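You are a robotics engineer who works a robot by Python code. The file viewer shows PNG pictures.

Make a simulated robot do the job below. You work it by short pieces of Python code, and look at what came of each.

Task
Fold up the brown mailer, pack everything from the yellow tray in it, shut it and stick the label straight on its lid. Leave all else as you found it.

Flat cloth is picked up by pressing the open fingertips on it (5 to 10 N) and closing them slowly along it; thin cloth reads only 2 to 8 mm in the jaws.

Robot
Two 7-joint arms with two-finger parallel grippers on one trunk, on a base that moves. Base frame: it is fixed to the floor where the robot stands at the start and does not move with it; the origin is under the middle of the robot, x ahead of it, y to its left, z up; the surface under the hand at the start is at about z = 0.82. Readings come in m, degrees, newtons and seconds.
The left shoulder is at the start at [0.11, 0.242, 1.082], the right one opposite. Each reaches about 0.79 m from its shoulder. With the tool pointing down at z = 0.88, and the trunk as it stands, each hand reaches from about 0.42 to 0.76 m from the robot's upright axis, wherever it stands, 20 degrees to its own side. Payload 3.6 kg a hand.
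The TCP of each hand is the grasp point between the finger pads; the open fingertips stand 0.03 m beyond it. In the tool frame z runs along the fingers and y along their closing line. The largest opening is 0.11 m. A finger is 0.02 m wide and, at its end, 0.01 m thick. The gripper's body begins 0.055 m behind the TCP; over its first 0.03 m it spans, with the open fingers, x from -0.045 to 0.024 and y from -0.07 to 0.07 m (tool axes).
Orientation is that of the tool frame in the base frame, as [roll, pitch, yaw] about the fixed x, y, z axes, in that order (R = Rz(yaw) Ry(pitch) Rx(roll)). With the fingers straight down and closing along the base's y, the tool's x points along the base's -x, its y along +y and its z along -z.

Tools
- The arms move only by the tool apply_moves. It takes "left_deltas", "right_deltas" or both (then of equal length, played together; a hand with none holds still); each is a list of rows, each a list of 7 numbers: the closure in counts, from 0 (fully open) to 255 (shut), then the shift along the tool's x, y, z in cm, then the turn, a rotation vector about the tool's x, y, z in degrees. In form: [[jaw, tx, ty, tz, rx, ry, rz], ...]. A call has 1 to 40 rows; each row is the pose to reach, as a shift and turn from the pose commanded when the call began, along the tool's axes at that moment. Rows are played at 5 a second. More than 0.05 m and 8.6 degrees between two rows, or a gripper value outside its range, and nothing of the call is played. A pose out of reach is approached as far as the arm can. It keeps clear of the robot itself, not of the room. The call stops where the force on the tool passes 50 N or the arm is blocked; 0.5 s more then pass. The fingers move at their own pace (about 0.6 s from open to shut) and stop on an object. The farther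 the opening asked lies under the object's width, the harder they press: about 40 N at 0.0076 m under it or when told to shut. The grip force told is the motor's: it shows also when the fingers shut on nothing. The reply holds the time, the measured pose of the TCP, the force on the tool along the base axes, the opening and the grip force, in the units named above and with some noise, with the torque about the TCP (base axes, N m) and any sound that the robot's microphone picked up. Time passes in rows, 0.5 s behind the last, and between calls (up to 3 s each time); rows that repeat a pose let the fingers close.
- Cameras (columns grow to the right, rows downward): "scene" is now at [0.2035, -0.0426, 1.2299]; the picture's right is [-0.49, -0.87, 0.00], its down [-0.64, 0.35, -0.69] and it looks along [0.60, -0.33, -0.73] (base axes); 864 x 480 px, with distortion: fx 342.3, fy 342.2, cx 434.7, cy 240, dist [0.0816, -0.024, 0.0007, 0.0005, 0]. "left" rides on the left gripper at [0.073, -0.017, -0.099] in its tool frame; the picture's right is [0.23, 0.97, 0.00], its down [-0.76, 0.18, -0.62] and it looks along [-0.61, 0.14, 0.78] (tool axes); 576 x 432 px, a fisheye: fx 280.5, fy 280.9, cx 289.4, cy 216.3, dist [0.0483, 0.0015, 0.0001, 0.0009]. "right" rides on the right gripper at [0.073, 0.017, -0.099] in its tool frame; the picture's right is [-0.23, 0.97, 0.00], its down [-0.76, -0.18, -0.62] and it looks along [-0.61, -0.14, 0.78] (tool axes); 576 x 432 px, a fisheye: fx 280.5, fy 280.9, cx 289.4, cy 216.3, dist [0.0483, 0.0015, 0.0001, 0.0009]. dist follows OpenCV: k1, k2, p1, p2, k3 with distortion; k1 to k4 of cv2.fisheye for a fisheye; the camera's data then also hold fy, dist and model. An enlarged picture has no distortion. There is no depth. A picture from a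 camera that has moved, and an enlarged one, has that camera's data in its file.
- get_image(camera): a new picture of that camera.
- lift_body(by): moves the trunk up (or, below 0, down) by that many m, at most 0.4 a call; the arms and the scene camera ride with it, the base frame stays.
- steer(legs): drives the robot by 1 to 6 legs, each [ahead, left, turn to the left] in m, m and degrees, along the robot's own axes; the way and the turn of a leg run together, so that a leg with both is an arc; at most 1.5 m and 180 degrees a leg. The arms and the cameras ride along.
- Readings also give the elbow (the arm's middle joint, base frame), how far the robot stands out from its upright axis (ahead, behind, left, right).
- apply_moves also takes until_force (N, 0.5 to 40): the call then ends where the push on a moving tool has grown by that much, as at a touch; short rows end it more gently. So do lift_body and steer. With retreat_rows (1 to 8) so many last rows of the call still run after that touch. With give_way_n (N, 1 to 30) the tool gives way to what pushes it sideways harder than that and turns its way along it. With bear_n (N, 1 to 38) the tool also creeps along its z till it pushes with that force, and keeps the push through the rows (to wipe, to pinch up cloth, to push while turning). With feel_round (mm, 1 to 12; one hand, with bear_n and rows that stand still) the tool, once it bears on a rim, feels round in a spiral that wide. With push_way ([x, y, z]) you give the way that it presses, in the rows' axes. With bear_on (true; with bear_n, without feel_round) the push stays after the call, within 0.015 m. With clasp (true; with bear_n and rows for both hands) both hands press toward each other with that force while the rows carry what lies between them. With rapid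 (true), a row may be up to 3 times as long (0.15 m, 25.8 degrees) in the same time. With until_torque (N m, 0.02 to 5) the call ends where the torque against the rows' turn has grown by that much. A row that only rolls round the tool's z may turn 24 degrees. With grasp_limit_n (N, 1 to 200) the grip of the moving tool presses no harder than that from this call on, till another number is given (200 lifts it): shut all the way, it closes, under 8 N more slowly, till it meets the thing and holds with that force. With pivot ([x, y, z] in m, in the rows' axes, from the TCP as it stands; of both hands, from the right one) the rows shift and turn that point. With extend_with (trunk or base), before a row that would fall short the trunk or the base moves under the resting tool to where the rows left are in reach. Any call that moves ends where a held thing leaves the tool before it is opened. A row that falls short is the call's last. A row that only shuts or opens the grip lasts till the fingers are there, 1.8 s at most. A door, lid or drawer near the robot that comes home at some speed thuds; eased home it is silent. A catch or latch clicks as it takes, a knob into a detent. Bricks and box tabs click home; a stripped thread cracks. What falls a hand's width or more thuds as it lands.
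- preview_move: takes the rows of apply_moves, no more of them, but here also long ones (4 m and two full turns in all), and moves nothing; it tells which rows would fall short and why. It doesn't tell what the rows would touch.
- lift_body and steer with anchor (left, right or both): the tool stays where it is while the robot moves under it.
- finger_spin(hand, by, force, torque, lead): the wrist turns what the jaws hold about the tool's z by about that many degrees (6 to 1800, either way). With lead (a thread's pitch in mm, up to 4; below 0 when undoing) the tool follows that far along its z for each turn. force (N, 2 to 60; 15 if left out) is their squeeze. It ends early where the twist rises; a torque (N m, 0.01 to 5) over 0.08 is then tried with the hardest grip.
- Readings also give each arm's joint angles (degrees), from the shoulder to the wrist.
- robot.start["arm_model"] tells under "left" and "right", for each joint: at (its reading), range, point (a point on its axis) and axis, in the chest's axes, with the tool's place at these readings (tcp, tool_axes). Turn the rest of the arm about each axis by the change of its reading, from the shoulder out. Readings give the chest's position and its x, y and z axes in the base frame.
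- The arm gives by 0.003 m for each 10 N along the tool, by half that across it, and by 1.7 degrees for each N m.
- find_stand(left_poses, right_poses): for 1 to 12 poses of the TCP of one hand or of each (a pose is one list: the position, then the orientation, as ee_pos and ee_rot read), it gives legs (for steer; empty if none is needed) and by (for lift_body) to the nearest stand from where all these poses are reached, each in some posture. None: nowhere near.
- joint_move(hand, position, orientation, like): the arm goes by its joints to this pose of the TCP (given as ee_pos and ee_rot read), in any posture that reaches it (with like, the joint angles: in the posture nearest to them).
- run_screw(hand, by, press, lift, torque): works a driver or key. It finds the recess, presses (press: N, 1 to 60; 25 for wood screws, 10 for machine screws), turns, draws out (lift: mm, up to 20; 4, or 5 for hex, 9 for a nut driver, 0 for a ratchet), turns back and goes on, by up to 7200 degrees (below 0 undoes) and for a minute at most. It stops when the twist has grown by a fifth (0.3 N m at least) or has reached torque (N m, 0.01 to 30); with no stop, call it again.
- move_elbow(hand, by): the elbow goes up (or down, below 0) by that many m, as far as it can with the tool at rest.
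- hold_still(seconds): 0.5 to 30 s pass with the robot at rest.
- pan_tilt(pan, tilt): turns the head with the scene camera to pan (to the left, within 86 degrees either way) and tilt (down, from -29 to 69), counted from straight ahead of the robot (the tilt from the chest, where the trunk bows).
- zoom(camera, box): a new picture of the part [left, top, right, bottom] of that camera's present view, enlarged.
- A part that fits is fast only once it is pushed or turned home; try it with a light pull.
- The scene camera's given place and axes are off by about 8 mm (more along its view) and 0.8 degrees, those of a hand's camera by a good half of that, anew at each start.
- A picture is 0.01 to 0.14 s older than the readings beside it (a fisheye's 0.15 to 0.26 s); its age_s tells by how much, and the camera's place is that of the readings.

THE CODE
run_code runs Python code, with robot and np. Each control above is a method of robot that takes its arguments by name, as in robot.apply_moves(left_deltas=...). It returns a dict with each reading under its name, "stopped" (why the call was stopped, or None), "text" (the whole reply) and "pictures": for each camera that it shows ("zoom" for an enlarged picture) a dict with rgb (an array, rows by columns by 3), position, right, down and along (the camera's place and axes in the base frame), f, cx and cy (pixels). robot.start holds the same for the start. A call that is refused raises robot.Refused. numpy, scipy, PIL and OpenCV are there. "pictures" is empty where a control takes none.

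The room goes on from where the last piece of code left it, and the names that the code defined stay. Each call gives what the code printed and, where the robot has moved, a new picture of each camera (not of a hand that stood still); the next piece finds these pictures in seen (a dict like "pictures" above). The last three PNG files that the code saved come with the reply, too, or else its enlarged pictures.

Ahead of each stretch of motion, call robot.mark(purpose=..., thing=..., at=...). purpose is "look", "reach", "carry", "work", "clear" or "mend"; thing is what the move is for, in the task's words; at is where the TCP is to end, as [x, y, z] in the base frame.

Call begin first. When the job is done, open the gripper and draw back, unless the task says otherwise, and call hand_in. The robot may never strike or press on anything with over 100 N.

Request:
begin()

```text
The code runs in /workdir/runs/start0.
time: 0.0
left_ee_pos: [0.3473, -0.0261, 0.9882]
left_ee_rot: [179.9, 0.0, -180.0]
left_wrist_force: [-0.7, -0.7, 0.1]
left_ft_torque: [0.02, 0.0, 0.0]
left_opening: 0.1101
left_gripper_force: 0.0
left_joint angles: [127.5, 8.1, -90.5, 115.2, 142.6, -99.8, 136.3]
left_elbow: [0.3972, 0.2576, 1.2049]
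right_ee_pos: [0.4287, -0.3745, 1.0107]
right_ee_rot: [-179.9, 0.0, -179.8]
right_wrist_force: [-0.5, -0.1, 0.0]
right_ft_torque: [-0.02, -0.03, -0.01]
right_opening: 0.1101
right_gripper_force: 0.1
right_joint angles: [105.3, 75.6, -67.4, 116.7, 157.7, -143.5, 99.7]
right_elbow: [0.2127, -0.5372, 1.0924]
trunk travel left (down, up): [-0.2, 0.563]
robot x, y, heading: [0.003, 0.0043, 0.1]
stands out: [0.482, 0.27, 0.315, 0.607]
chest position: [0.0901, 0.0004, 1.0875]
chest axes: [[0.9678, 0.0001, -0.2519], [0.0, 1.0, 0.0002], [0.2519, -0.0002, 0.9678]]
head pan, tilt: [-29.0, 46.6]
at 0 s; pictures: scene, right, left
```

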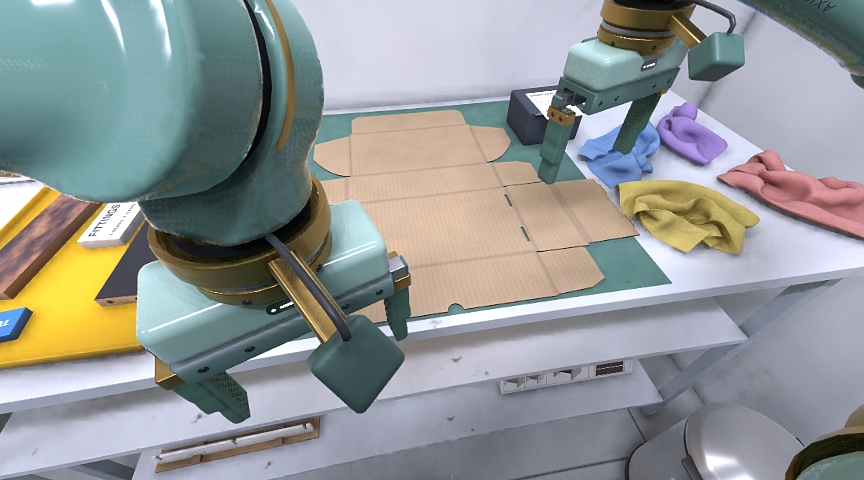

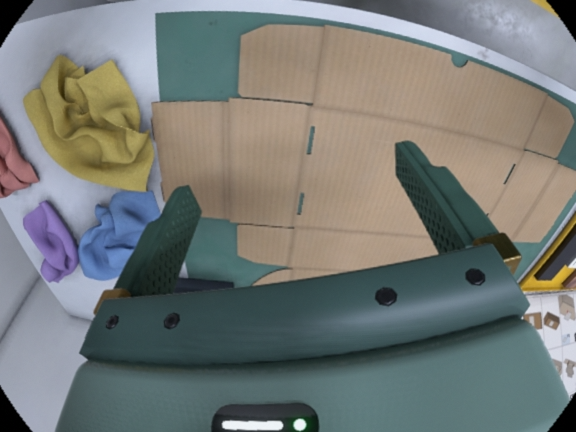

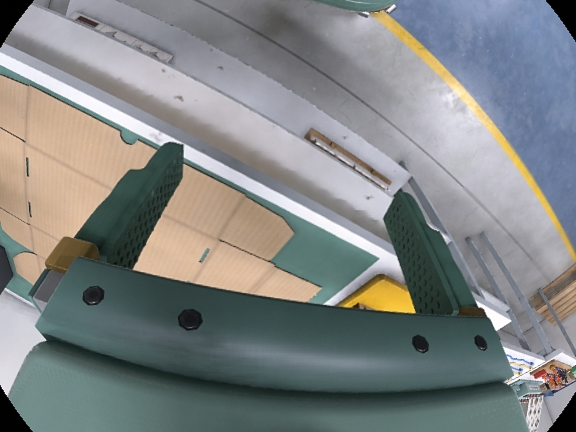

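```python
import numpy as np, json
s=robot.start
for k,v in s.items():
    if k=='pictures':
        for c,p in v.items():
            print(c,{kk:(vv if kk!='rgb' else vv.shape) for kk,vv in p.items()})
    elif k!='text': print(k,v)
print([m for m in dir(robot) if not m.startswith('_')])
r=robot.zoom(camera='scene',box=[290,80,690,340])
print(r['text'])
print({kk:(vv if kk!='rgb' else vv.shape) for kk,vv in r['pictures']['zoom'].items()})
```

```text
stopped None
time 0.0
left_ee_pos [0.3473, -0.0261, 0.9882]
left_ee_rot [179.9, 0.0, -180.0]
left_wrist_force [-0.7, -0.7, 0.1]
left_ft_torque [0.02, 0.0, 0.0]
left_opening 0.1101
left_gripper_force 0.0
left_joint angles [127.5, 8.1, -90.5, 115.2, 142.6, -99.8, 136.3]
left_elbow [0.3972, 0.2576, 1.2049]
right_ee_pos [0.4287, -0.3745, 1.0107]
right_ee_rot [-179.9, 0.0, -179.8]
right_wrist_force [-0.5, -0.1, 0.0]
right_ft_torque [-0.02, -0.03, -0.01]
right_opening 0.1101
right_gripper_force 0.1
right_joint angles [105.3, 75.6, -67.4, 116.7, 157.7, -143.5, 99.7]
right_elbow [0.2127, -0.5372, 1.0924]
trunk travel left (down, up) [-0.2, 0.563]
robot x, y, heading [0.003, 0.0043, 0.1]
stands out [0.482, 0.27, 0.315, 0.607]
chest position [0.0901, 0.0004, 1.0875]
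chest axes [[0.9678, 0.0001, -0.2519], [0.0, 1.0, 0.0002], [0.2519, -0.0002, 0.9678]]
head pan, tilt [-29.0, 46.6]
scene {'position': array([ 0.2035, -0.0426,  1.2299]), 'right': array([-4.856e-01, -8.742e-01,  1.000e-04]), 'down': array([-0.6358,  0.3531, -0.6864]), 'along': array([ 0.6   , -0.3334, -0.7272]), 'f': 342.3, 'cx': 434.7, 'cy': 240.0, 'fy': 342.2, 'dist': array([ 0.0816, -0.024 ,  0.0007,  0.0005,  0.    ]), 'model': 'radial', 'age_s': 0.037, 'rgb': (480, 864, 3)}
right {'position': array([ 0.356 , -0.3586,  1.1087]), 'right': array([ 0.2261,  0.9742, -0.001 ]), 'down': array([ 0.762 , -0.1762,  0.6232]), 'along': array([ 0.6068, -0.1417, -0.7821]), 'f': 280.5, 'cx': 289.4, 'cy': 216.3, 'fy': 280.9, 'dist': array([0.0483, 0.0015, 0.0001, 0.0009]), 'model': 'fisheye', 'age_s': 0.193, 'rgb': (432, 576, 3)}
left {'position': array([ 0.2729, -0.0436,  1.0891]), 'right': array([-2.281e-01,  9.737e-01,  1.000e-04]), 'down': array([0.762 , 0.1784, 0.6225]), 'along': array([ 0.6061,  0.1421, -0.7826]), 'f': 280.5, 'cx': 289.4, 'cy': 216.3, 'fy': 280.9, 'dist': array([0.0483, 0.0015, 0.0001, 0.0009]), 'model': 'fisheye', 'age_s': 0.214, 'rgb': (432, 576, 3)}
arm_model {'left': {'at': [127.52, 8.14, -90.54, 115.16, 142.55, -99.85, 136.34], 'range': [[-66.0, 170.0], [-23.0, 147.0], [-147.0, 147.0], [2.0, 144.0], [-164.0, 164.0], [-164.0, 164.0], [-172.0, 172.0]], 'point': [[0.0193, 0.1739, 0.0001], [0.0193, 0.2419, 0.0001], [0.0928, 0.2552, 0.0566], [0.2676, 0.2573, 0.1907], [0.2689, 0.1606, 0.1905], [0.2244, -0.0267, 0.1542], [0.2383, -0.0267, 0.101]], 'axis': [[-0.0001, -1.0, 0.0002], [-0.6095, 0.0002, 0.7928], [-0.7848, -0.1417, -0.6034], [0.6084, 0.0092, -0.7935], [0.2269, 0.9562, 0.1851], [-0.7052, 0.626, 0.3329], [-0.2524, 0.0001, 0.9676]], 'slides': [False, False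, False, False, False, False, False], 'tcp': [0.2724, -0.0267, -0.0296], 'tool_axes': [[-0.9676, -0.0008, -0.2524], [-0.0008, 1.0, -0.0003], [0.2524, -0.0001, -0.9676]]}, 'right': {'at': [105.27, 75.56, -67.38, 116.68, 157.69, -143.53, 99.73], 'range': [[-66.0, 170.0], [-23.0, 147.0], [-147.0, 147.0], [2.0, 144.0], [-164.0, 164.0], [-164.0, 164.0], [-172.0, 172.0]], 'point': [[0.0193, -0.1735, 0.0002], [0.0193, -0.2415, 0.0002], [0.0418, -0.3321, 0.0064], [0.1165, -0.5369, 0.0385], [0.1854, -0.5001, 0.0954], [0.2974, -0.3747, 0.1957], [0.3113, -0.3748, 0.1425]], 'axis': [[-0.0001, -1.0, 0.0002], [0.2638, -0.0002, -0.9646], [0.2404, -0.9684, 0.066], [-0.6028, -0.0957, 0.7921], [0.5719, 0.6405, 0.5126], [0.9519, 0.1465, -0.2693], [0.2519, -0.0013, -0.9678]], 'slides': [False, False, False, False, False, False, False], 'tcp': [0.3453, -0.3749, 0.0119], 'tool_axes': [[-0.9678, -0.0009, -0.2519], [-0.0006, 1.0, -0.0015], [0.2519, -0.0013, -0.9678]]}}
['Refused', 'start']
1.87 times; it has an f, cx and cy of its own
{'position': array([ 0.2035, -0.0426,  1.2299]), 'right': array([-4.856e-01, -8.742e-01,  1.000e-04]), 'down': array([-0.6358,  0.3531, -0.6864]), 'along': array([ 0.6   , -0.3334, -0.7272]), 'f': 640.6, 'cx': 335.1, 'cy': 294.5, 'age_s': 0.037, 'rgb': (480, 864, 3)}
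at 0 s; pictures: 002_zoom.png
```

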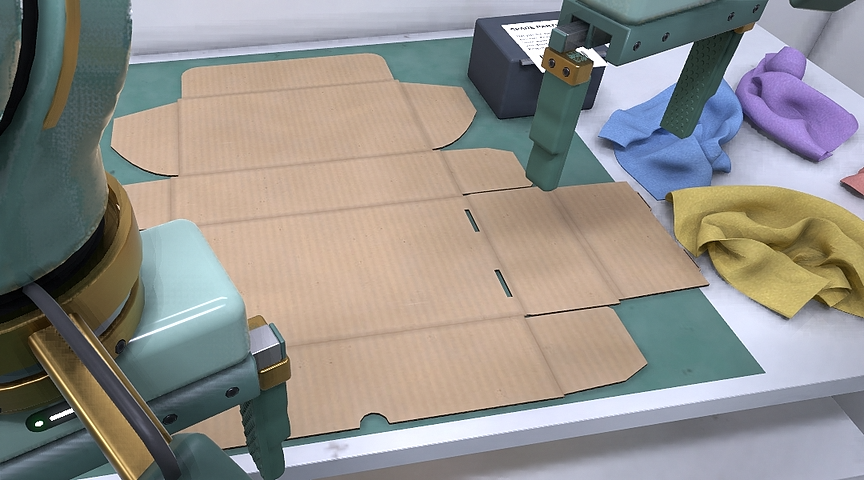

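```python
import cv2
from PIL import Image, ImageDraw
from scipy.spatial.transform import Rotation as Rot
np.set_printoptions(precision=4,suppress=True,linewidth=160)
def ray(p,uv):
    uv=np.atleast_2d(np.array(uv,float))
    K=np.array([[p['f'],0,p['cx']],[0,p.get('fy',p['f']),p['cy']],[0,0,1.]])
    m=p.get('model')
    if m=='fisheye':
        n=cv2.fisheye.undistortPoints(uv.reshape(-1,1,2),K,np.array(p['dist'],float)).reshape(-1,2)
    elif m=='radial':
        n=cv2.undistortPointsIter(uv.reshape(-1,1,2),K,np.array(p['dist'],float),None,None,(3,100,1e-9)).reshape(-1,2)
    else:
        n=(uv-[p['cx'],p['cy']])/[K[0,0],K[1,1]]
    d=n[:,:1]*p['right']+n[:,1:]*p['down']+p['along']
    return d/np.linalg.norm(d,axis=1,keepdims=True)
def onz(p,uv,z):
    d=ray(p,uv); o=np.array(p['position'])
    return o+d*((z-o[2])/d[:,2:3])
def proj(p,X):
    X=np.atleast_2d(np.array(X,float))-p['position']
    c=np.stack([X@p['right'],X@p['down'],X@p['along']],1)
    f=p['f'];fy=p.get('fy',f)
    m=p.get('model')
    if m=='fisheye':
        r=np.hypot(c[:,0],c[:,1]); th=np.arctan2(r,c[:,2]); k=p['dist']
        td=th*(1+k[0]*th**2+k[1]*th**4+k[2]*th**6+k[3]*th**8)
        s=td/np.maximum(r,1e-12)
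        return np.stack([f*c[:,0]*s+p['cx'],fy*c[:,1]*s+p['cy']],1)
    x=c[:,0]/c[:,2];y=c[:,1]/c[:,2]
    if m=='radial':
        k1,k2,p1,p2,k3=p['dist']; r2=x*x+y*y
        g=1+k1*r2+k2*r2*r2+k3*r2**3
        x,y=x*g+2*p1*x*y+p2*(r2+2*x*x), y*g+p1*(r2+2*y*y)+2*p2*x*y
    return np.stack([f*x+p['cx'],fy*y+p['cy']],1)
def tri(obs):
    A=np.zeros((3,3));b=np.zeros(3);L=[]
    for p,uv in obs:
        d=ray(p,uv)[0];o=np.array(p['position']);M=np.eye(3)-np.outer(d,d);A+=M;b+=M@o;L.append((M,o))
    X=np.linalg.solve(A,b)
    return X,[float(np.linalg.norm(M@(X-o))) for M,o in L]
def save(rgb,name,sc=1):
    im=Image.fromarray(np.asarray(rgb).astype(np.uint8))
    if sc!=1: im=im.resize((int(im.width*sc),int(im.height*sc)),Image.LANCZOS)
    im.save(name)
def Z(cam,box):
    return robot.zoom(camera=cam,box=list(box))['pictures']['zoom']
P0=robot.start['pictures']
z1=Z('scene',[0,150,290,400])
z2=Z('scene',[480,70,640,170])
z3=Z('right',[120,0,420,300])
S=P0['scene'];R=P0['right'];L=P0['left']
print(tri([(S,[671,283]),(R,[156,13])]))
print(tri([(S,[639,234]),(R,[152,102])]))
print(tri([(S,[525,234]),(R,[311,140])]))
print(tri([(S,[508,200]),(R,[301,204])]))
print(tri([(S,[456,304]),(R,[460,67]),(L,[127,143])]))
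```

```text
(array([ 0.3046, -0.48  ,  0.8229]), [0.0019043470242727143, 0.001904347024272751])
(array([ 0.3887, -0.5166,  0.8294]), [0.0015683130458786598, 0.0015683130458786687])
(array([ 0.4772, -0.3635,  0.8265]), [0.0007110193715082347, 0.0007110193715080903])
(array([ 0.5582, -0.3911,  0.8276]), [0.00012022078931325471, 0.00012022078931307418])
(array([ 0.4184, -0.1933,  0.8266]), [0.002203275979155702, 0.0031815940628443693, 0.0012959458422956626])
at 0 s; pictures: 003_zoom.png, 004_zoom.png, 005_zoom.png
```

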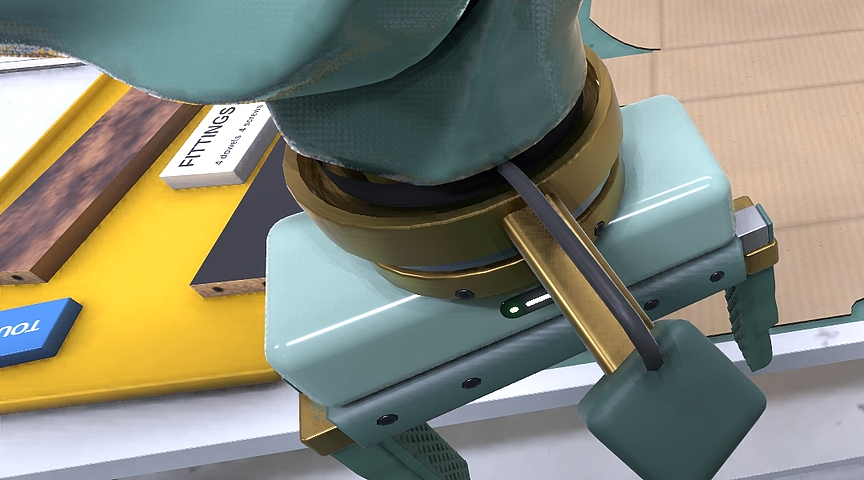

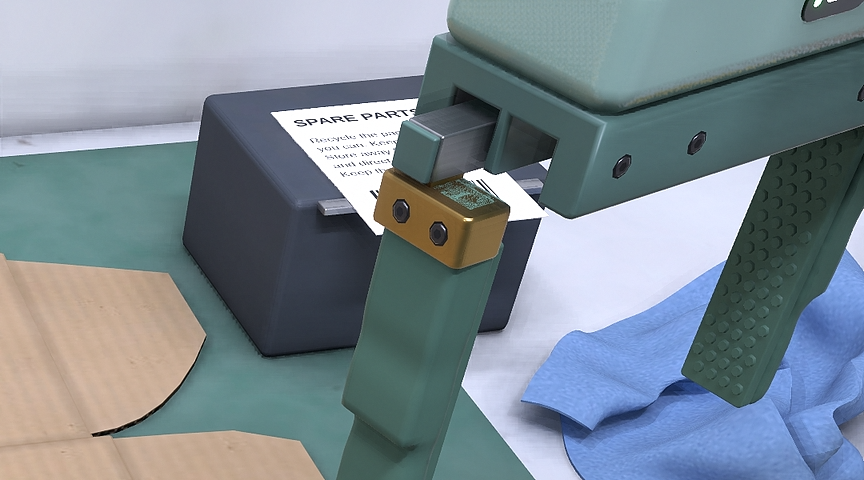

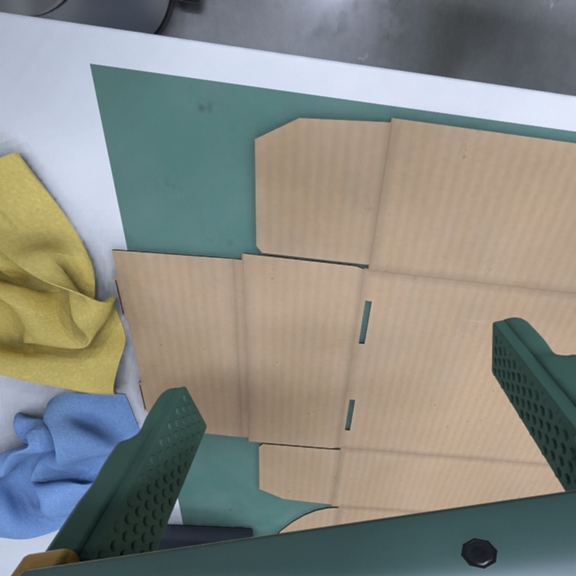

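```python
def ortho(p,z,xr,yr,res=0.001,F=None):
    # image: up = +x (or frame v), right = -y
    xs=np.arange(xr[1],xr[0],-res); ys=np.arange(yr[1],yr[0],-res)
    Y,X=np.meshgrid(ys,xs)
    W=np.stack([X.ravel(),Y.ravel(),np.full(X.size,z)],1)
    if F is not None: W=F(W)
    uv=proj(p,W).astype(np.float32)
    bad=((W-p['position'])@p['along'])<0.02
    uv[bad]=-10
    return cv2.remap(np.asarray(p['rgb']).astype(np.uint8),uv[:,0].reshape(X.shape),uv[:,1].reshape(X.shape),cv2.INTER_CUBIC)
def grid(img,xr,yr,res,step=0.05):
    img=img.copy()
    for x in np.arange(np.ceil(xr[0]/step)*step,xr[1],step):
        r=int(round((xr[1]-x)/res)); cv2.line(img,(0,r),(12,r),(255,0,0),1); cv2.putText(img,'%.2f'%x,(14,r+4),0,0.4,(255,0,0),1)
        for y in np.arange(np.ceil(yr[0]/step)*step,yr[1],step):
            c=int(round((yr[1]-y)/res)); cv2.drawMarker(img,(c,r),(255,0,0),0,5,1)
    for y in np.arange(np.ceil(yr[0]/step)*step,yr[1],step):
        c=int(round((yr[1]-y)/res)); cv2.putText(img,'%.2f'%y,(c-16,12),0,0.4,(255,0,0),1)
    return img
xr=(0.25,1.05);yr=(-0.75,0.35)
for n,p in P0.items():
    save(grid(ortho(p,0.826,xr,yr),xr,yr,0.001),'o_%s.png'%n)
```

```text
at 0 s; pictures: o_scene.png, o_right.png, o_left.png
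```

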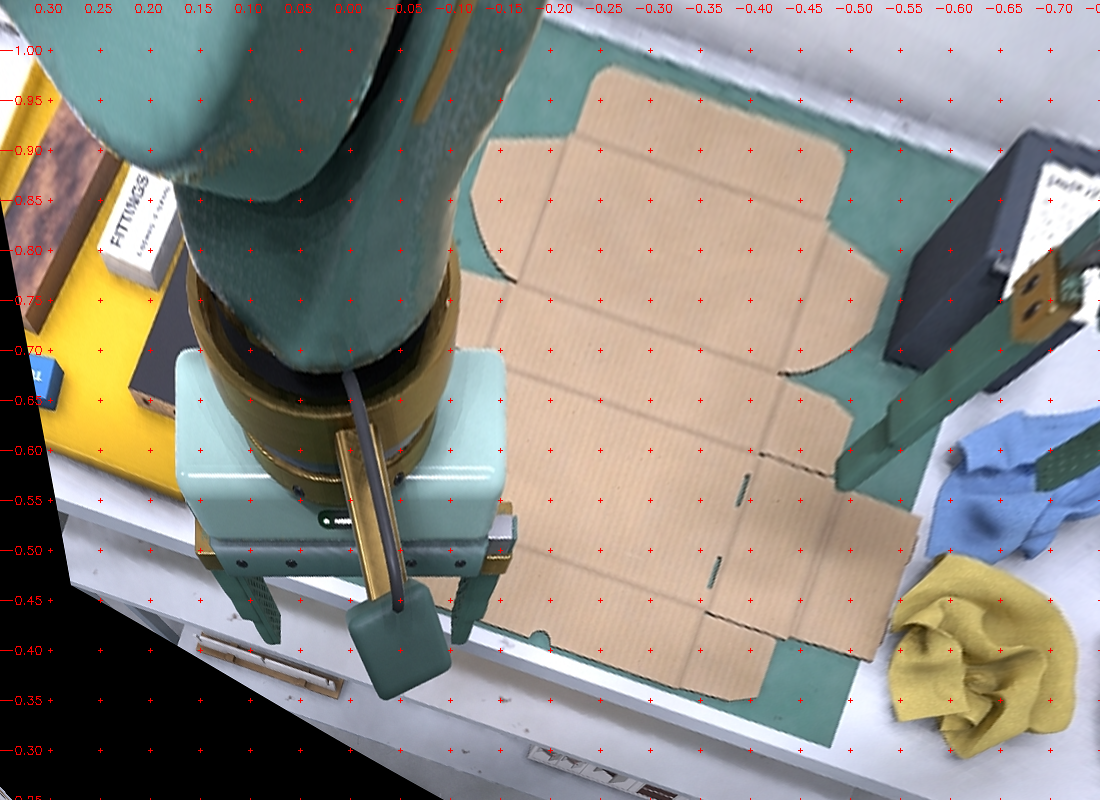

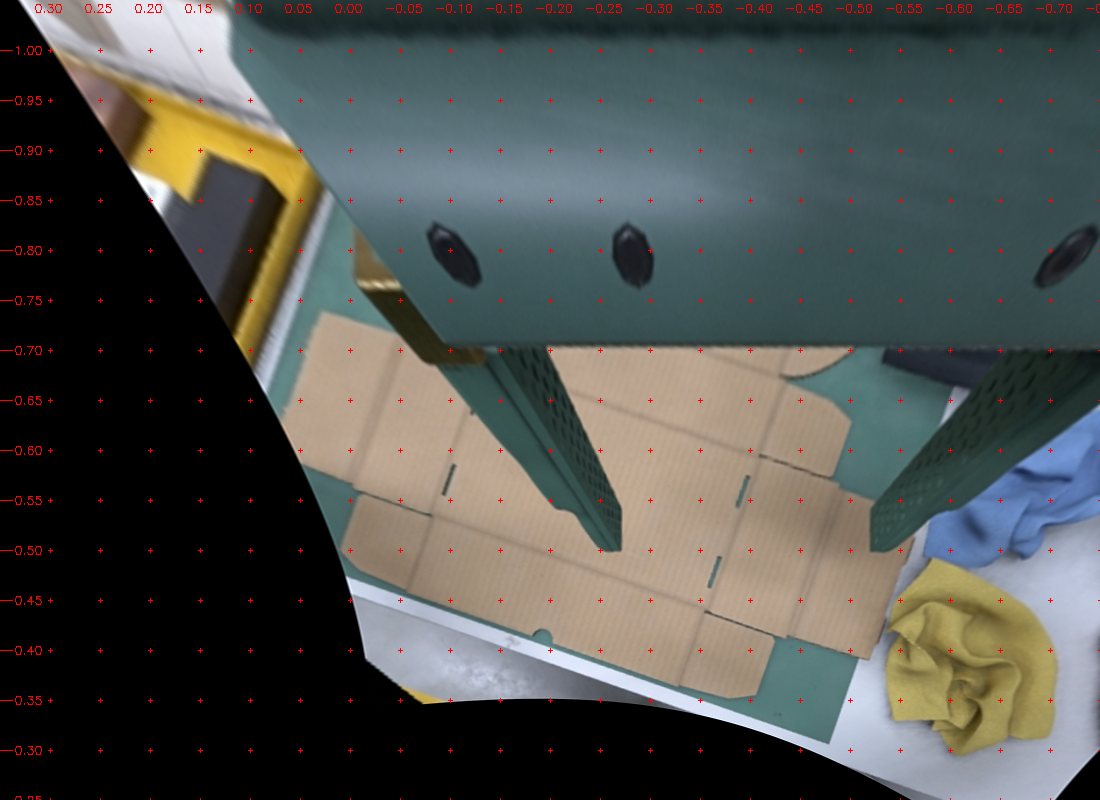

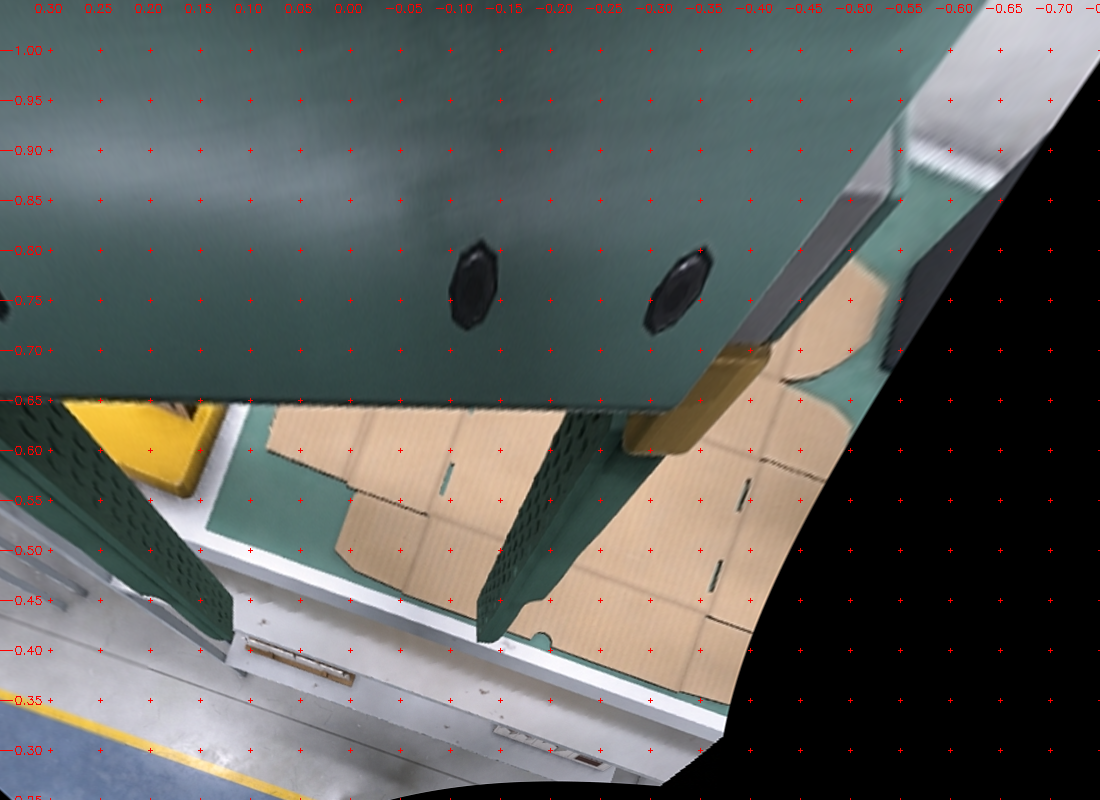

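```python
za=Z('scene',[520,230,664,310])
zb=Z('scene',[540,165,684,245])
zc=Z('scene',[400,100,544,180])
```

```text
at 0 s; pictures: 006_zoom.png, 007_zoom.png, 008_zoom.png
```

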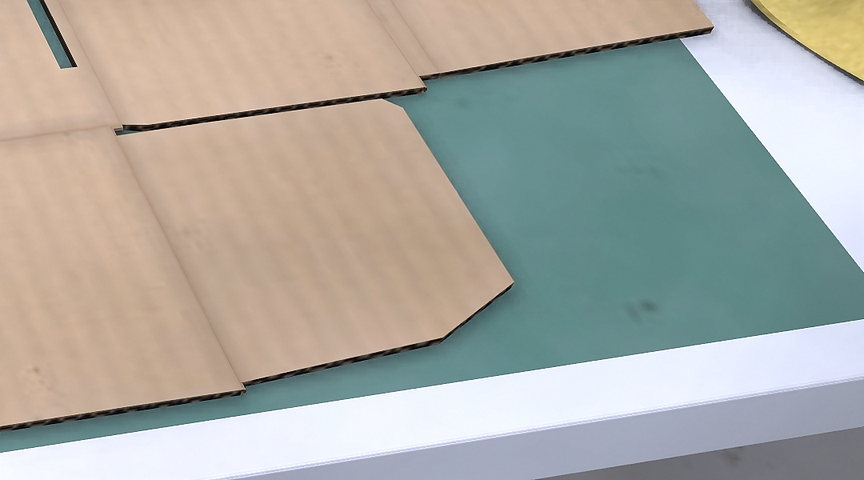

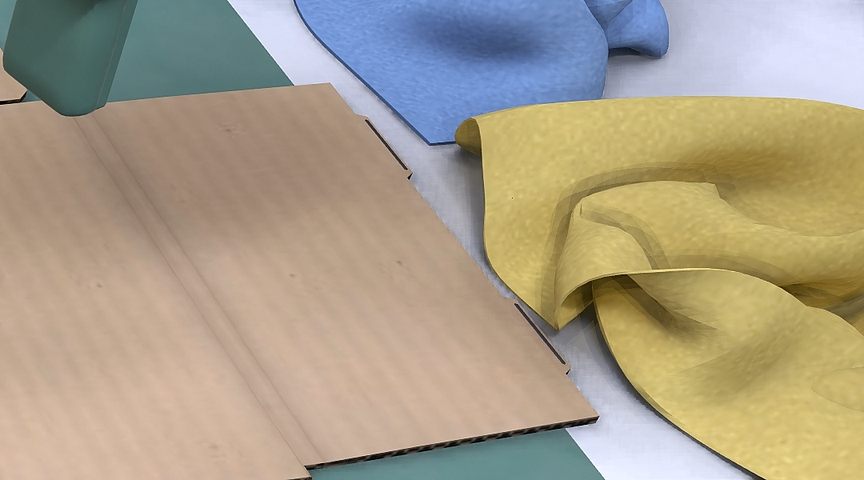

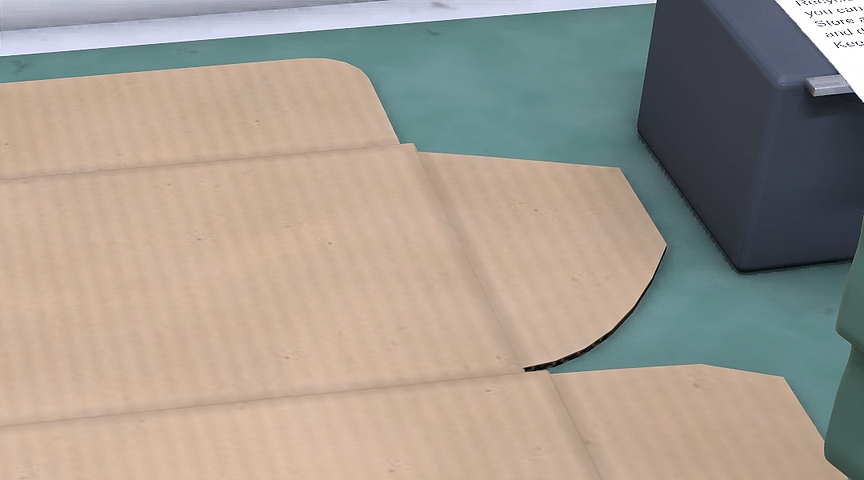

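```python
zd=Z('right',[220,10,350,130])
ze=Z('right',[140,90,300,240])
zf=Z('right',[430,40,576,220])
```

```text
at 0 s; pictures: 009_zoom.png, 010_zoom.png, 011_zoom.png
```

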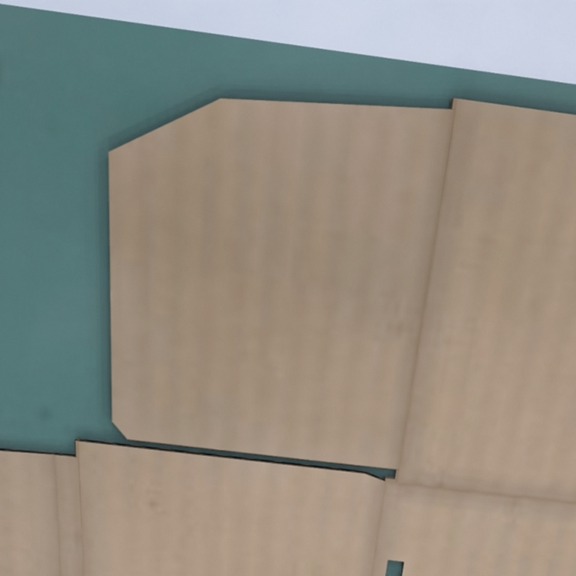

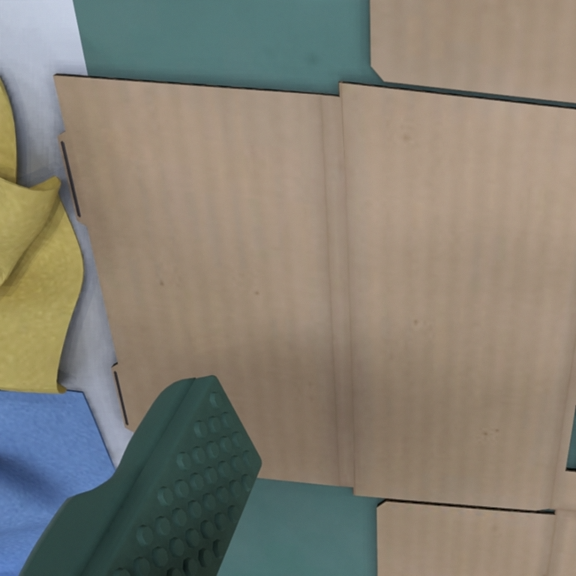

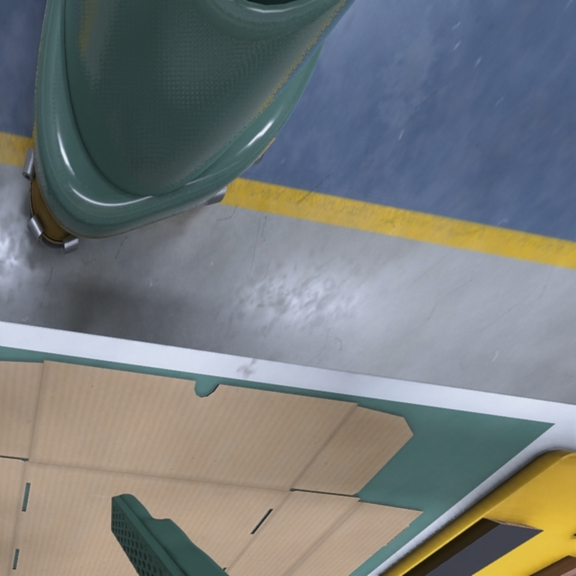

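```python
pts={
'fw_topR':[(za,[246,389]),(zd,[454,99])],
'earFR_c1':[(za,[443,338]),(zd,[220,98])],
'earFR_c2':[(za,[513,282]),(zd,[109,152])],
'earFR_c3':[(za,[404,107]),(zd,[112,421])],
'earFR_c4':[(za,[385,99]),(zd,[127,439])],
'side_top_f':[(za,[426,87]),(zd,[76,441]),(ze,[340,83])],
'inner_end_f':[(za,[713,27]),(zb,[598,416]),(ze,[54,75])],
'base_FR':[(za,[114,128]),(zd,[396,478])],
'slot1':[(za,[60,69]),(zd,[403,562])],
'mat':[(S,[671,283]),(R,[156,13])],
'fw_topL':[(zf,[358,404]),(L,[247,196])],
'earFL_c2':[(zf,[414,434]),(L,[294,233])],
'innerL_f':[(zf,[423,511]),(L,[322,287])],
'matL':[(zf,[555,424]),(L,[379,258])],
}
T={}
for k,o in pts.items():
    X,e=tri(o);T[k]=X;print(k,X,np.round(e,4))
```

```text
fw_topR [ 0.3626 -0.3282  0.8248] [0.0018 0.0018]
earFR_c1 [ 0.3506 -0.3788  0.8253] [0.002 0.002]
earFR_c2 [ 0.3542 -0.4061  0.8256] [0.0019 0.0019]
earFR_c3 [ 0.4079 -0.4242  0.8276] [0.0017 0.0017]
earFR_c4 [ 0.4127 -0.422   0.8276] [0.002 0.002]
side_top_f [ 0.4111 -0.435   0.827 ] [0.0022 0.0011 0.0012]
inner_end_f [ 0.3881 -0.5191  0.8275] [0.0014 0.0013 0.0027]
base_FR [ 0.4394 -0.3544  0.8265] [0.0012 0.0012]
slot1 [ 0.463  -0.3563  0.8258] [0.001 0.001]
mat [ 0.3046 -0.48    0.8229] [0.0019 0.0019]
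fw_topL [ 0.4615 -0.0499  0.8217] [0.0004 0.0004]
earFL_c2 [0.5025 0.0162 0.8235] [0.0009 0.0009]
innerL_f [0.6027 0.0856 0.8226] [0.0013 0.0013]
matL [0.5253 0.1484 0.8195] [0.0014 0.0014]
at 0 s; pictures: none, as the robot has not moved
```

```python
a=Z('scene',[340,270,484,350])
b=Z('scene',[160,350,304,430])
c=Z('scene',[520,110,664,190])
```

```text
at 0 s; pictures: 012_zoom.png, 013_zoom.png, 014_zoom.png
```

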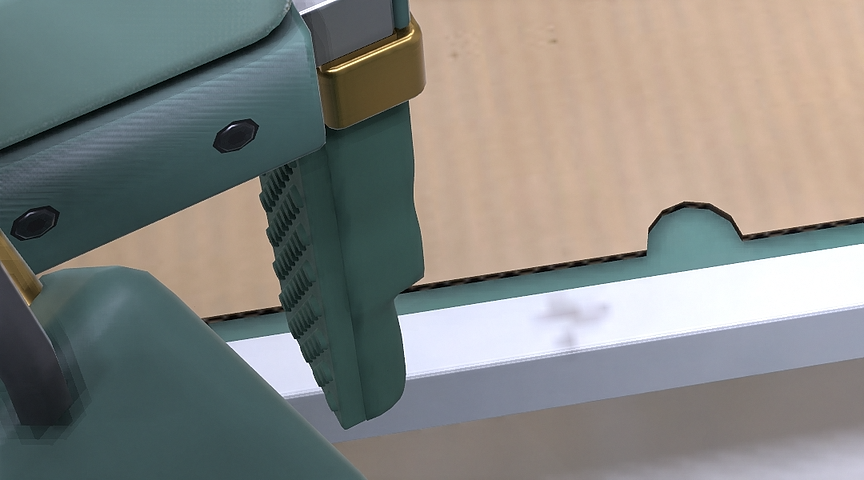

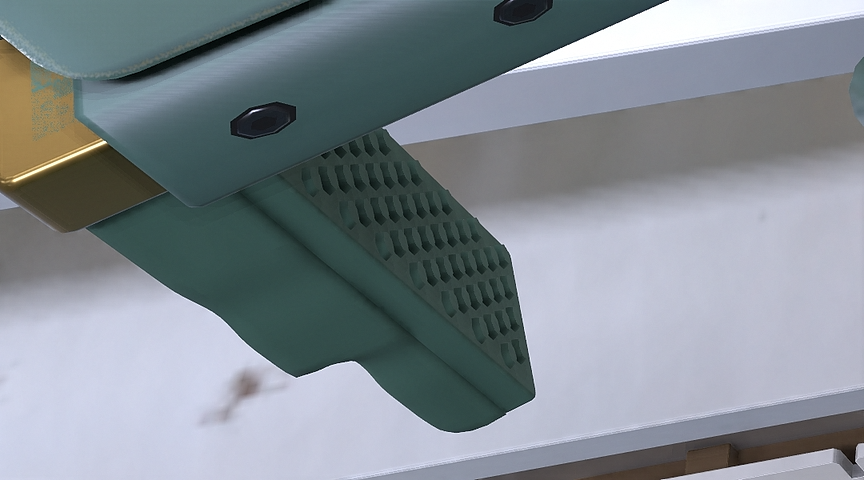

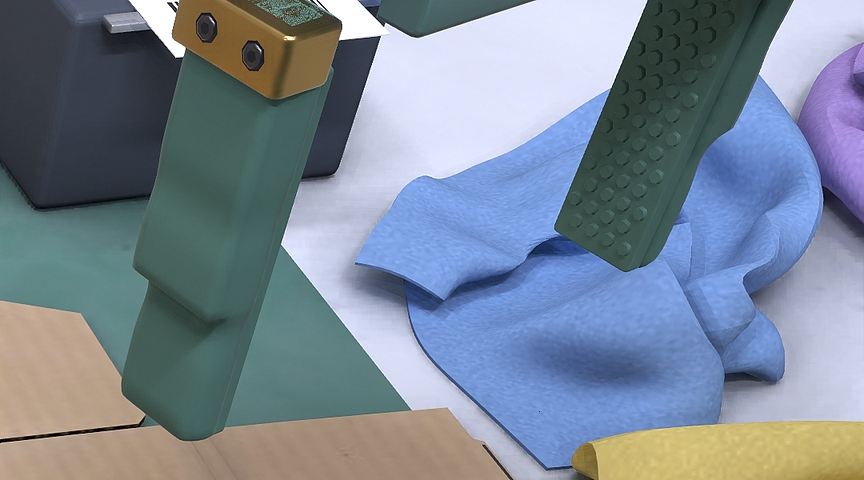

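```python
print('bin',[onz(S,[[715,440],[630,465]],z) for z in (0.0,0.3,0.5)])
print('wheel',onz(zf,[[50,245],[100,235]],0.05), onz(zf,[[100,235]],0.25))
print('table edge',onz(S,[[0,412],[450,321],[860,270]],0.82))
AM=robot.start['arm_model']
def fk_chest(side,q):
    m=AM[side]; Rm=np.eye(3); t=np.zeros(3); pts=[];axs=[]
    for i in range(7):
        ax=np.array(m['axis'][i]);ax=ax/np.linalg.norm(ax);pt=np.array(m['point'][i])
        pts.append(Rm@pt+t);axs.append(Rm@ax)
        Ri=Rot.from_rotvec(ax*np.radians(q[i]-m['at'][i])).as_matrix()
        t=Rm@(pt-Ri@pt)+t; Rm=Rm@Ri
    return Rm@np.array(m['tcp'])+t, Rm@np.array(m['tool_axes']).T, np.array(pts), np.array(axs)
st=robot.start
C=np.array(st['chest axes']).T; c0=np.array(st['chest position'])
for s_ in ('left','right'):
    p,Rm,pts_,_=fk_chest(s_,st[s_+'_joint angles']); print(C@p+c0, st[s_+'_ee_pos']); print(C@Rm); print(pts_@C.T+c0)
a=Z('left',[280,0,576,300])
b=Z('right',[0,0,576,120])
```

```text
bin [array([[ 0.0613, -0.9492,  0.    ],
       [ 0.1357, -0.6671,  0.    ]]), array([[ 0.096 , -0.7281,  0.3   ],
       [ 0.1522, -0.5148,  0.3   ]]), array([[ 0.1191, -0.5807,  0.5   ],
       [ 0.1633, -0.4132,  0.5   ]])]
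wheel [[ 0.1592 -0.1948  0.05  ]
 [ 0.1715 -0.0693  0.05  ]] [[ 0.2063 -0.124   0.25  ]]
table edge [[ 0.5469  0.2979  0.82  ]
 [ 0.4012 -0.1759  0.82  ]
 [ 0.1949 -0.7345  0.82  ]]
[ 0.3456 -0.0265  0.9902] [0.3473, -0.0261, 0.9882]
[[-1.      0.0009 -0.0011]
 [ 0.0009  1.     -0.0003]
 [ 0.0011 -0.0003 -1.    ]]
[[ 0.1088  0.1743  1.0828]
 [ 0.1088  0.2423  1.0828]
 [ 0.1942  0.2555  1.1189]
 [ 0.3972  0.2575  1.2046]
 [ 0.3982  0.1608  1.2041]
 [ 0.3457 -0.0264  1.1802]
 [ 0.3457 -0.0265  1.1252]]
[ 0.4271 -0.3745  1.012 ] [0.4287, -0.3745, 1.0107]
[[-1.0001 -0.0009  0.    ]
 [-0.0009  1.     -0.0007]
 [-0.     -0.0007 -1.0001]]
[[ 0.1088 -0.1731  1.0828]
 [ 0.1088 -0.2411  1.0828]
 [ 0.1321 -0.3317  1.0831]
 [ 0.2123 -0.5366  1.0953]
 [ 0.2934 -0.4998  1.1331]
 [ 0.427  -0.3744  1.202 ]
 [ 0.4271 -0.3745  1.147 ]]
at 0 s; pictures: 015_zoom.png, 016_zoom.png
```

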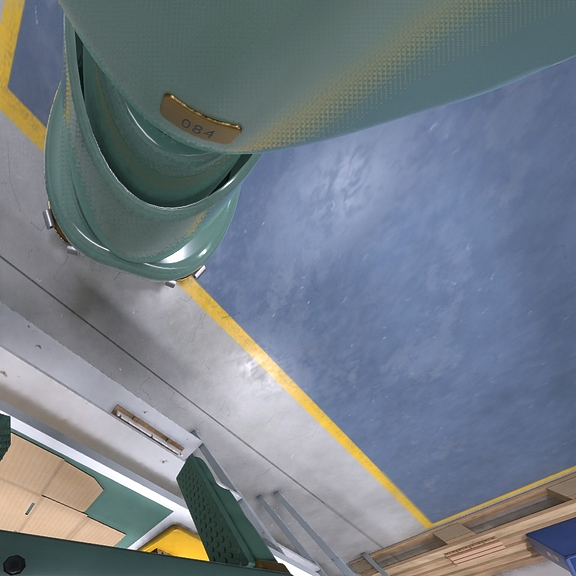

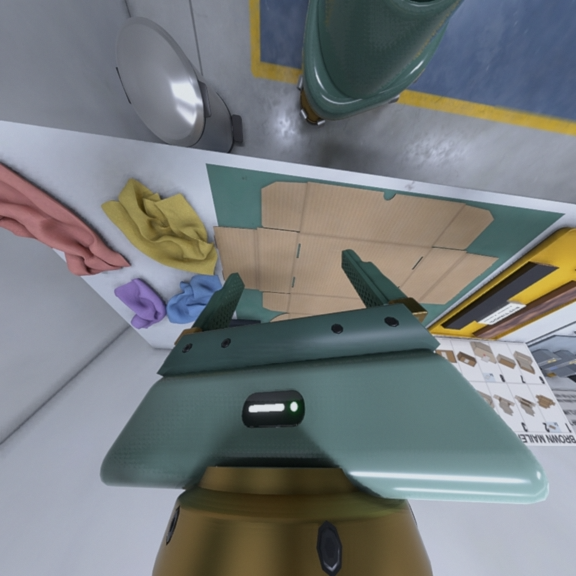

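```python
a=Z('right',[505,280,576,400])
save(np.rot90(a['rgb'],2),'g1.png',1.6)
b=Z('right',[500,200,576,310])
save(np.rot90(b['rgb'],2),'g2.png',1.6)
```

```text
at 0 s; pictures: g1.png, g2.png
```

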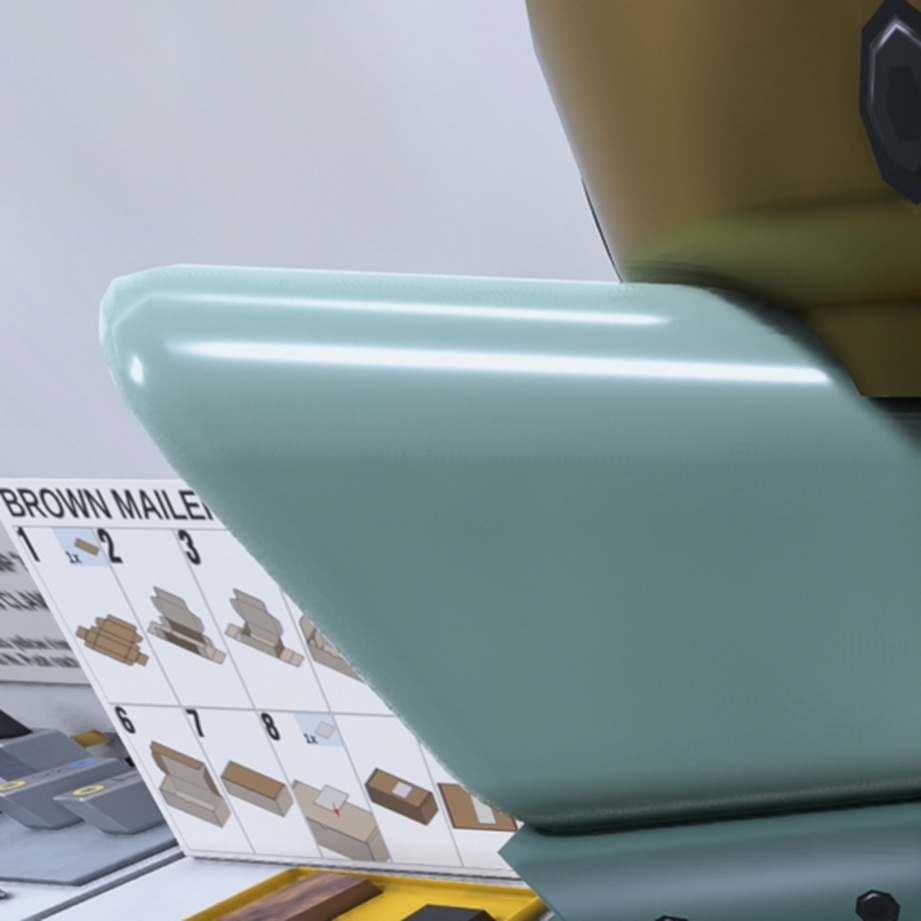

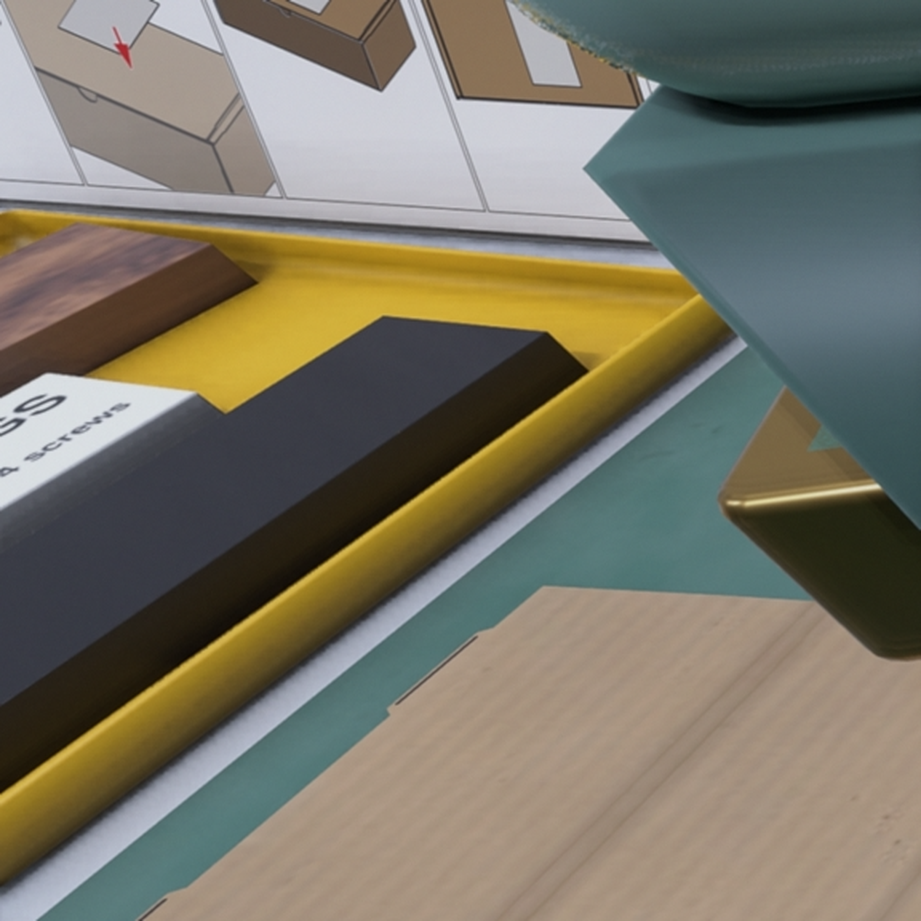

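```python
from scipy.optimize import least_squares
R0=np.array([[-1,0,0],[0,1,0],[0,0,-1.]])
def Rz(d): return Rot.from_euler('z',d,degrees=True).as_matrix()
def Ry(d): return Rot.from_euler('y',d,degrees=True).as_matrix()
def Rx(d): return Rot.from_euler('x',d,degrees=True).as_matrix()
def eul(Rm): return Rot.from_matrix(Rm).as_euler('xyz',degrees=True)
def mat(e): return Rot.from_euler('xyz',e,degrees=True).as_matrix()
def ik(side,p,Rm,q0,C,c0,w=2e-4):
    pc=C.T@(np.array(p)-c0);Rc=C.T@Rm
    rg=np.array(AM[side]['range'],float); q0=np.clip(np.array(q0,float),rg[:,0]+1,rg[:,1]-1)
    def f(q):
        a,b,_,_=fk_chest(side,q)
        return np.r_[(a-pc)*10,Rot.from_matrix(b@Rc.T).as_rotvec(),w*(q-q0)]
    r=least_squares(f,q0,bounds=(rg[:,0],rg[:,1]))
    e=f(r.x); return r.x,np.linalg.norm(e[:3])*100,np.degrees(np.linalg.norm(e[3:6]))
# box frame from hand-camera points on z=0.8225
zt=0.8225
A=onz(zd,[[454,99],[396,478]],zt); B_=onz(zf,[[358,404],[291,490]],zt); print(A,B_)
print(np.degrees(np.arctan2(-(B_-A)[:,0],(B_-A)[:,1])), np.linalg.norm(B_-A,axis=1))
print(onz(ze,[[340,83],[354,494],[54,75],[556,511]],zt))
for name,side,p,Rm in [('hold','left',(0.535,0.08,0.85),R0),('front','right',(0.36,-0.05,0.85),R0),('front lean','right',(0.40,-0.05,0.9),Ry(-20)@R0),
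   ('side','right',(0.535,-0.33,0.85),R0),('bear','right',(0.66,-0.24,0.85),R0),('bear lean','right',(0.66,-0.22,0.86),Rx(45)@R0),('yaw90','right',(0.45,-0.1,0.85),Rz(90)@R0),('yaw-90','right',(0.45,-0.1,0.85),Rz(-90)@R0),
   ('earup','right',(0.57,-0.147,0.88),Ry(-45)@R0),('earup2','right',(0.66,-0.147,0.88),Ry(30)@R0),('fear','right',(0.41,-0.147,0.88),Ry(-30)@R0),('fear2','right',(0.5,-0.147,0.88),Ry(45)@R0)]:
    q,ep,er=ik(side,p,Rm,st[side+'_joint angles'],C,c0); el=C@fk_chest(side,q)[2][3]+c0
    print(name,np.round(q),round(ep,1),round(er,1),el)
```

```text
[[ 0.3644 -0.3272  0.8225]
 [ 0.4418 -0.3539  0.8225]] [[ 0.4607 -0.0511  0.8225]
 [ 0.5382 -0.0763  0.8225]]
[-19.2443 -19.1435] [0.2924 0.2938]
[[ 0.413  -0.4357  0.8225]
 [ 0.5697 -0.4902  0.8225]
 [ 0.391  -0.5205  0.8225]
 [ 0.5984 -0.4084  0.8225]]
hold [104.  23. -98.  92. 120. -99. 100.] 0.0 0.0 [0.4075 0.3371 1.0782]
front [  86.   22.  -82.  127.  121. -126.  147.] 0.0 0.0 [ 0.3944 -0.3336  0.993 ]
front lean [  95.   21.  -82.  132.  116. -134.  155.] 0.0 0.0 [ 0.4063 -0.3272  1.0347]
side [  81.   56.  -65.   98.  118. -119.   79.] 0.0 0.0 [ 0.2924 -0.4857  1.0146]
bear [  92.   27.  -73.   58.  113. -115.   67.] 0.0 0.0 [ 0.3952 -0.3565  1.0296]
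bear lean [  82.   32.  -56.   49.  137. -102.   42.] 0.0 0.0 [ 0.3722 -0.3845  0.9918]
yaw90 [  67.   23.  -55.  115.  138. -164.   58.] 0.0 0.0 [ 0.3537 -0.3431  0.9161]
yaw-90 [ 144.    8. -145.  115.  133.  -43.  172.] 0.0 0.1 [ 0.3657 -0.2676  1.2602]
earup [  82.   40.  -77.  121.   63. -104.  109.] 0.0 0.0 [ 0.3473 -0.4214  0.989 ]
earup2 [ 101.   -3.  -77.   11.  133. -134.   65.] 12.1 12.7 [ 0.4188 -0.1969  1.0717]
fear [  81.   41.  -76.  144.  103. -138.  145.] 3.4 3.2 [ 0.3459 -0.4226  0.9877]
fear2 [ 100.   27.  -92.   77.  164. -133.  103.] 4.3 11.0 [ 0.3992 -0.3563  1.0582]
at 0 s; pictures: none, as the robot has not moved
```

```python
YAW=-19.2
O=np.array([0.5684,-0.2424,0.8225])   # base centre, top of sheet
def W(a,l,z): return O+Rz(YAW)@np.array([a,l,z])
def toW(X): return (np.array(X)-O)@Rz(YAW)
LOG=[]
state=dict(robot.start)
def rep(r,full=False):
    global state
    state={**state,**{k:v for k,v in r.items() if k not in('pictures',)}}
    LOG.append(r)
    out='t=%s stopped=%s'%(r.get('time'),r.get('stopped'))
    for s_ in('left','right'):
        if s_+'_ee_pos' in r:
            Rm=Rz(-YAW)@mat(r[s_+'_ee_rot']); p=np.array(r[s_+'_ee_pos']); tip=p+mat(r[s_+'_ee_rot'])[:,2]*0.03
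            out+='\n %s tcp%s tip%s F%s T%s op %.4f gf %.1f elb%s q%s'%(s_[0],np.round(toW(p),4),np.round(toW(tip),4),np.round(np.array(r[s_+'_wrist_force'])@Rz(YAW),1),np.round(np.array(r[s_+'_ft_torque'])@Rz(YAW),2),r[s_+'_opening'],r[s_+'_gripper_force'],np.round(toW(r[s_+'_elbow']),2),np.round(r[s_+'_joint angles']).astype(int))
    known=('time','left_','right_','trunk travel','robot x','stands out','chest ','head pan')
    ex=[l for l in r['text'].split('\n') if l.strip() and not l.startswith(known)]
    print(out); 
    if ex: print(' >>',' | '.join(ex))
    if full: print(r['text'])
    return r
tgt=O[:2]-0.535*Rz(YAW)[:2,0]
d=tgt-np.array([0.003,0.0043]); dth=YAW-0.1
dm=Rz(-(0.1+dth/2))[:2,:2]@d/ (np.sinc(np.radians(dth)/2/np.pi))
print(tgt,dm)
robot.mark(purpose='reach',thing='brown mailer',at=W(-0.01,0.075,0.03).tolist())
r=rep(robot.steer(legs=[[float(dm[0]),float(dm[1]),dth]]),True)
```

```text
[ 0.0632 -0.0665] [ 0.0714 -0.0601]
t=1.8 stopped=None
 l tcp[-0.1899 -0.0328  0.1674] tip[-0.1898 -0.0327  0.1374] F[-0.2  0.6 -0.3] T[ 0.02 -0.02  0.01] op 0.1101 gf 0.0 elb[-0.14  0.25  0.38] q[ 128    8  -90  115  143 -100  136]
 r tcp[-0.1102 -0.3822  0.1879] tip[-0.1103 -0.3822  0.1579] F[ 1.3 -0.3  0.3] T[ 0.03 -0.01  0.04] op 0.1101 gf 0.0 elb[-0.32 -0.54  0.27] q[ 105   76  -67  117  158 -144  100]
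time: 1.8
left_ee_pos: [0.3783, -0.2109, 0.9899]
left_ee_rot: [179.8, 0.1, 160.5]
left_wrist_force: [0.0, 0.6, -0.3]
left_ft_torque: [0.01, -0.02, 0.01]
left_opening: 0.1101
left_gripper_force: 0.0
left_joint angles: [127.6, 8.1, -90.5, 115.2, 142.6, -99.9, 136.3]
left_elbow: [0.5173, 0.0391, 1.2046]
right_ee_pos: [0.3386, -0.5671, 1.0104]
right_ee_rot: [-180.0, -0.2, 160.5]
right_wrist_force: [1.1, -0.7, 0.3]
right_ft_torque: [0.02, -0.02, 0.04]
right_opening: 0.1101
right_gripper_force: 0.0
right_joint angles: [105.3, 75.5, -67.4, 116.7, 157.8, -143.6, 99.8]
right_elbow: [0.0844, -0.6497, 1.0915]
trunk travel left (down, up): [-0.2, 0.563]
robot x, y, heading: [0.0585, -0.0704, -19.3]
stands out: [0.482, 0.322, 0.315, 0.607]
chest position: [0.1447, -0.1012, 1.0858]
chest axes: [[0.9127, -0.3216, -0.2521], [0.3324, 0.9431, 0.0005], [0.2376, -0.0843, 0.9677]]
head pan, tilt: [-29.0, 46.6]
at 2 s; pictures: scene, right, left
```

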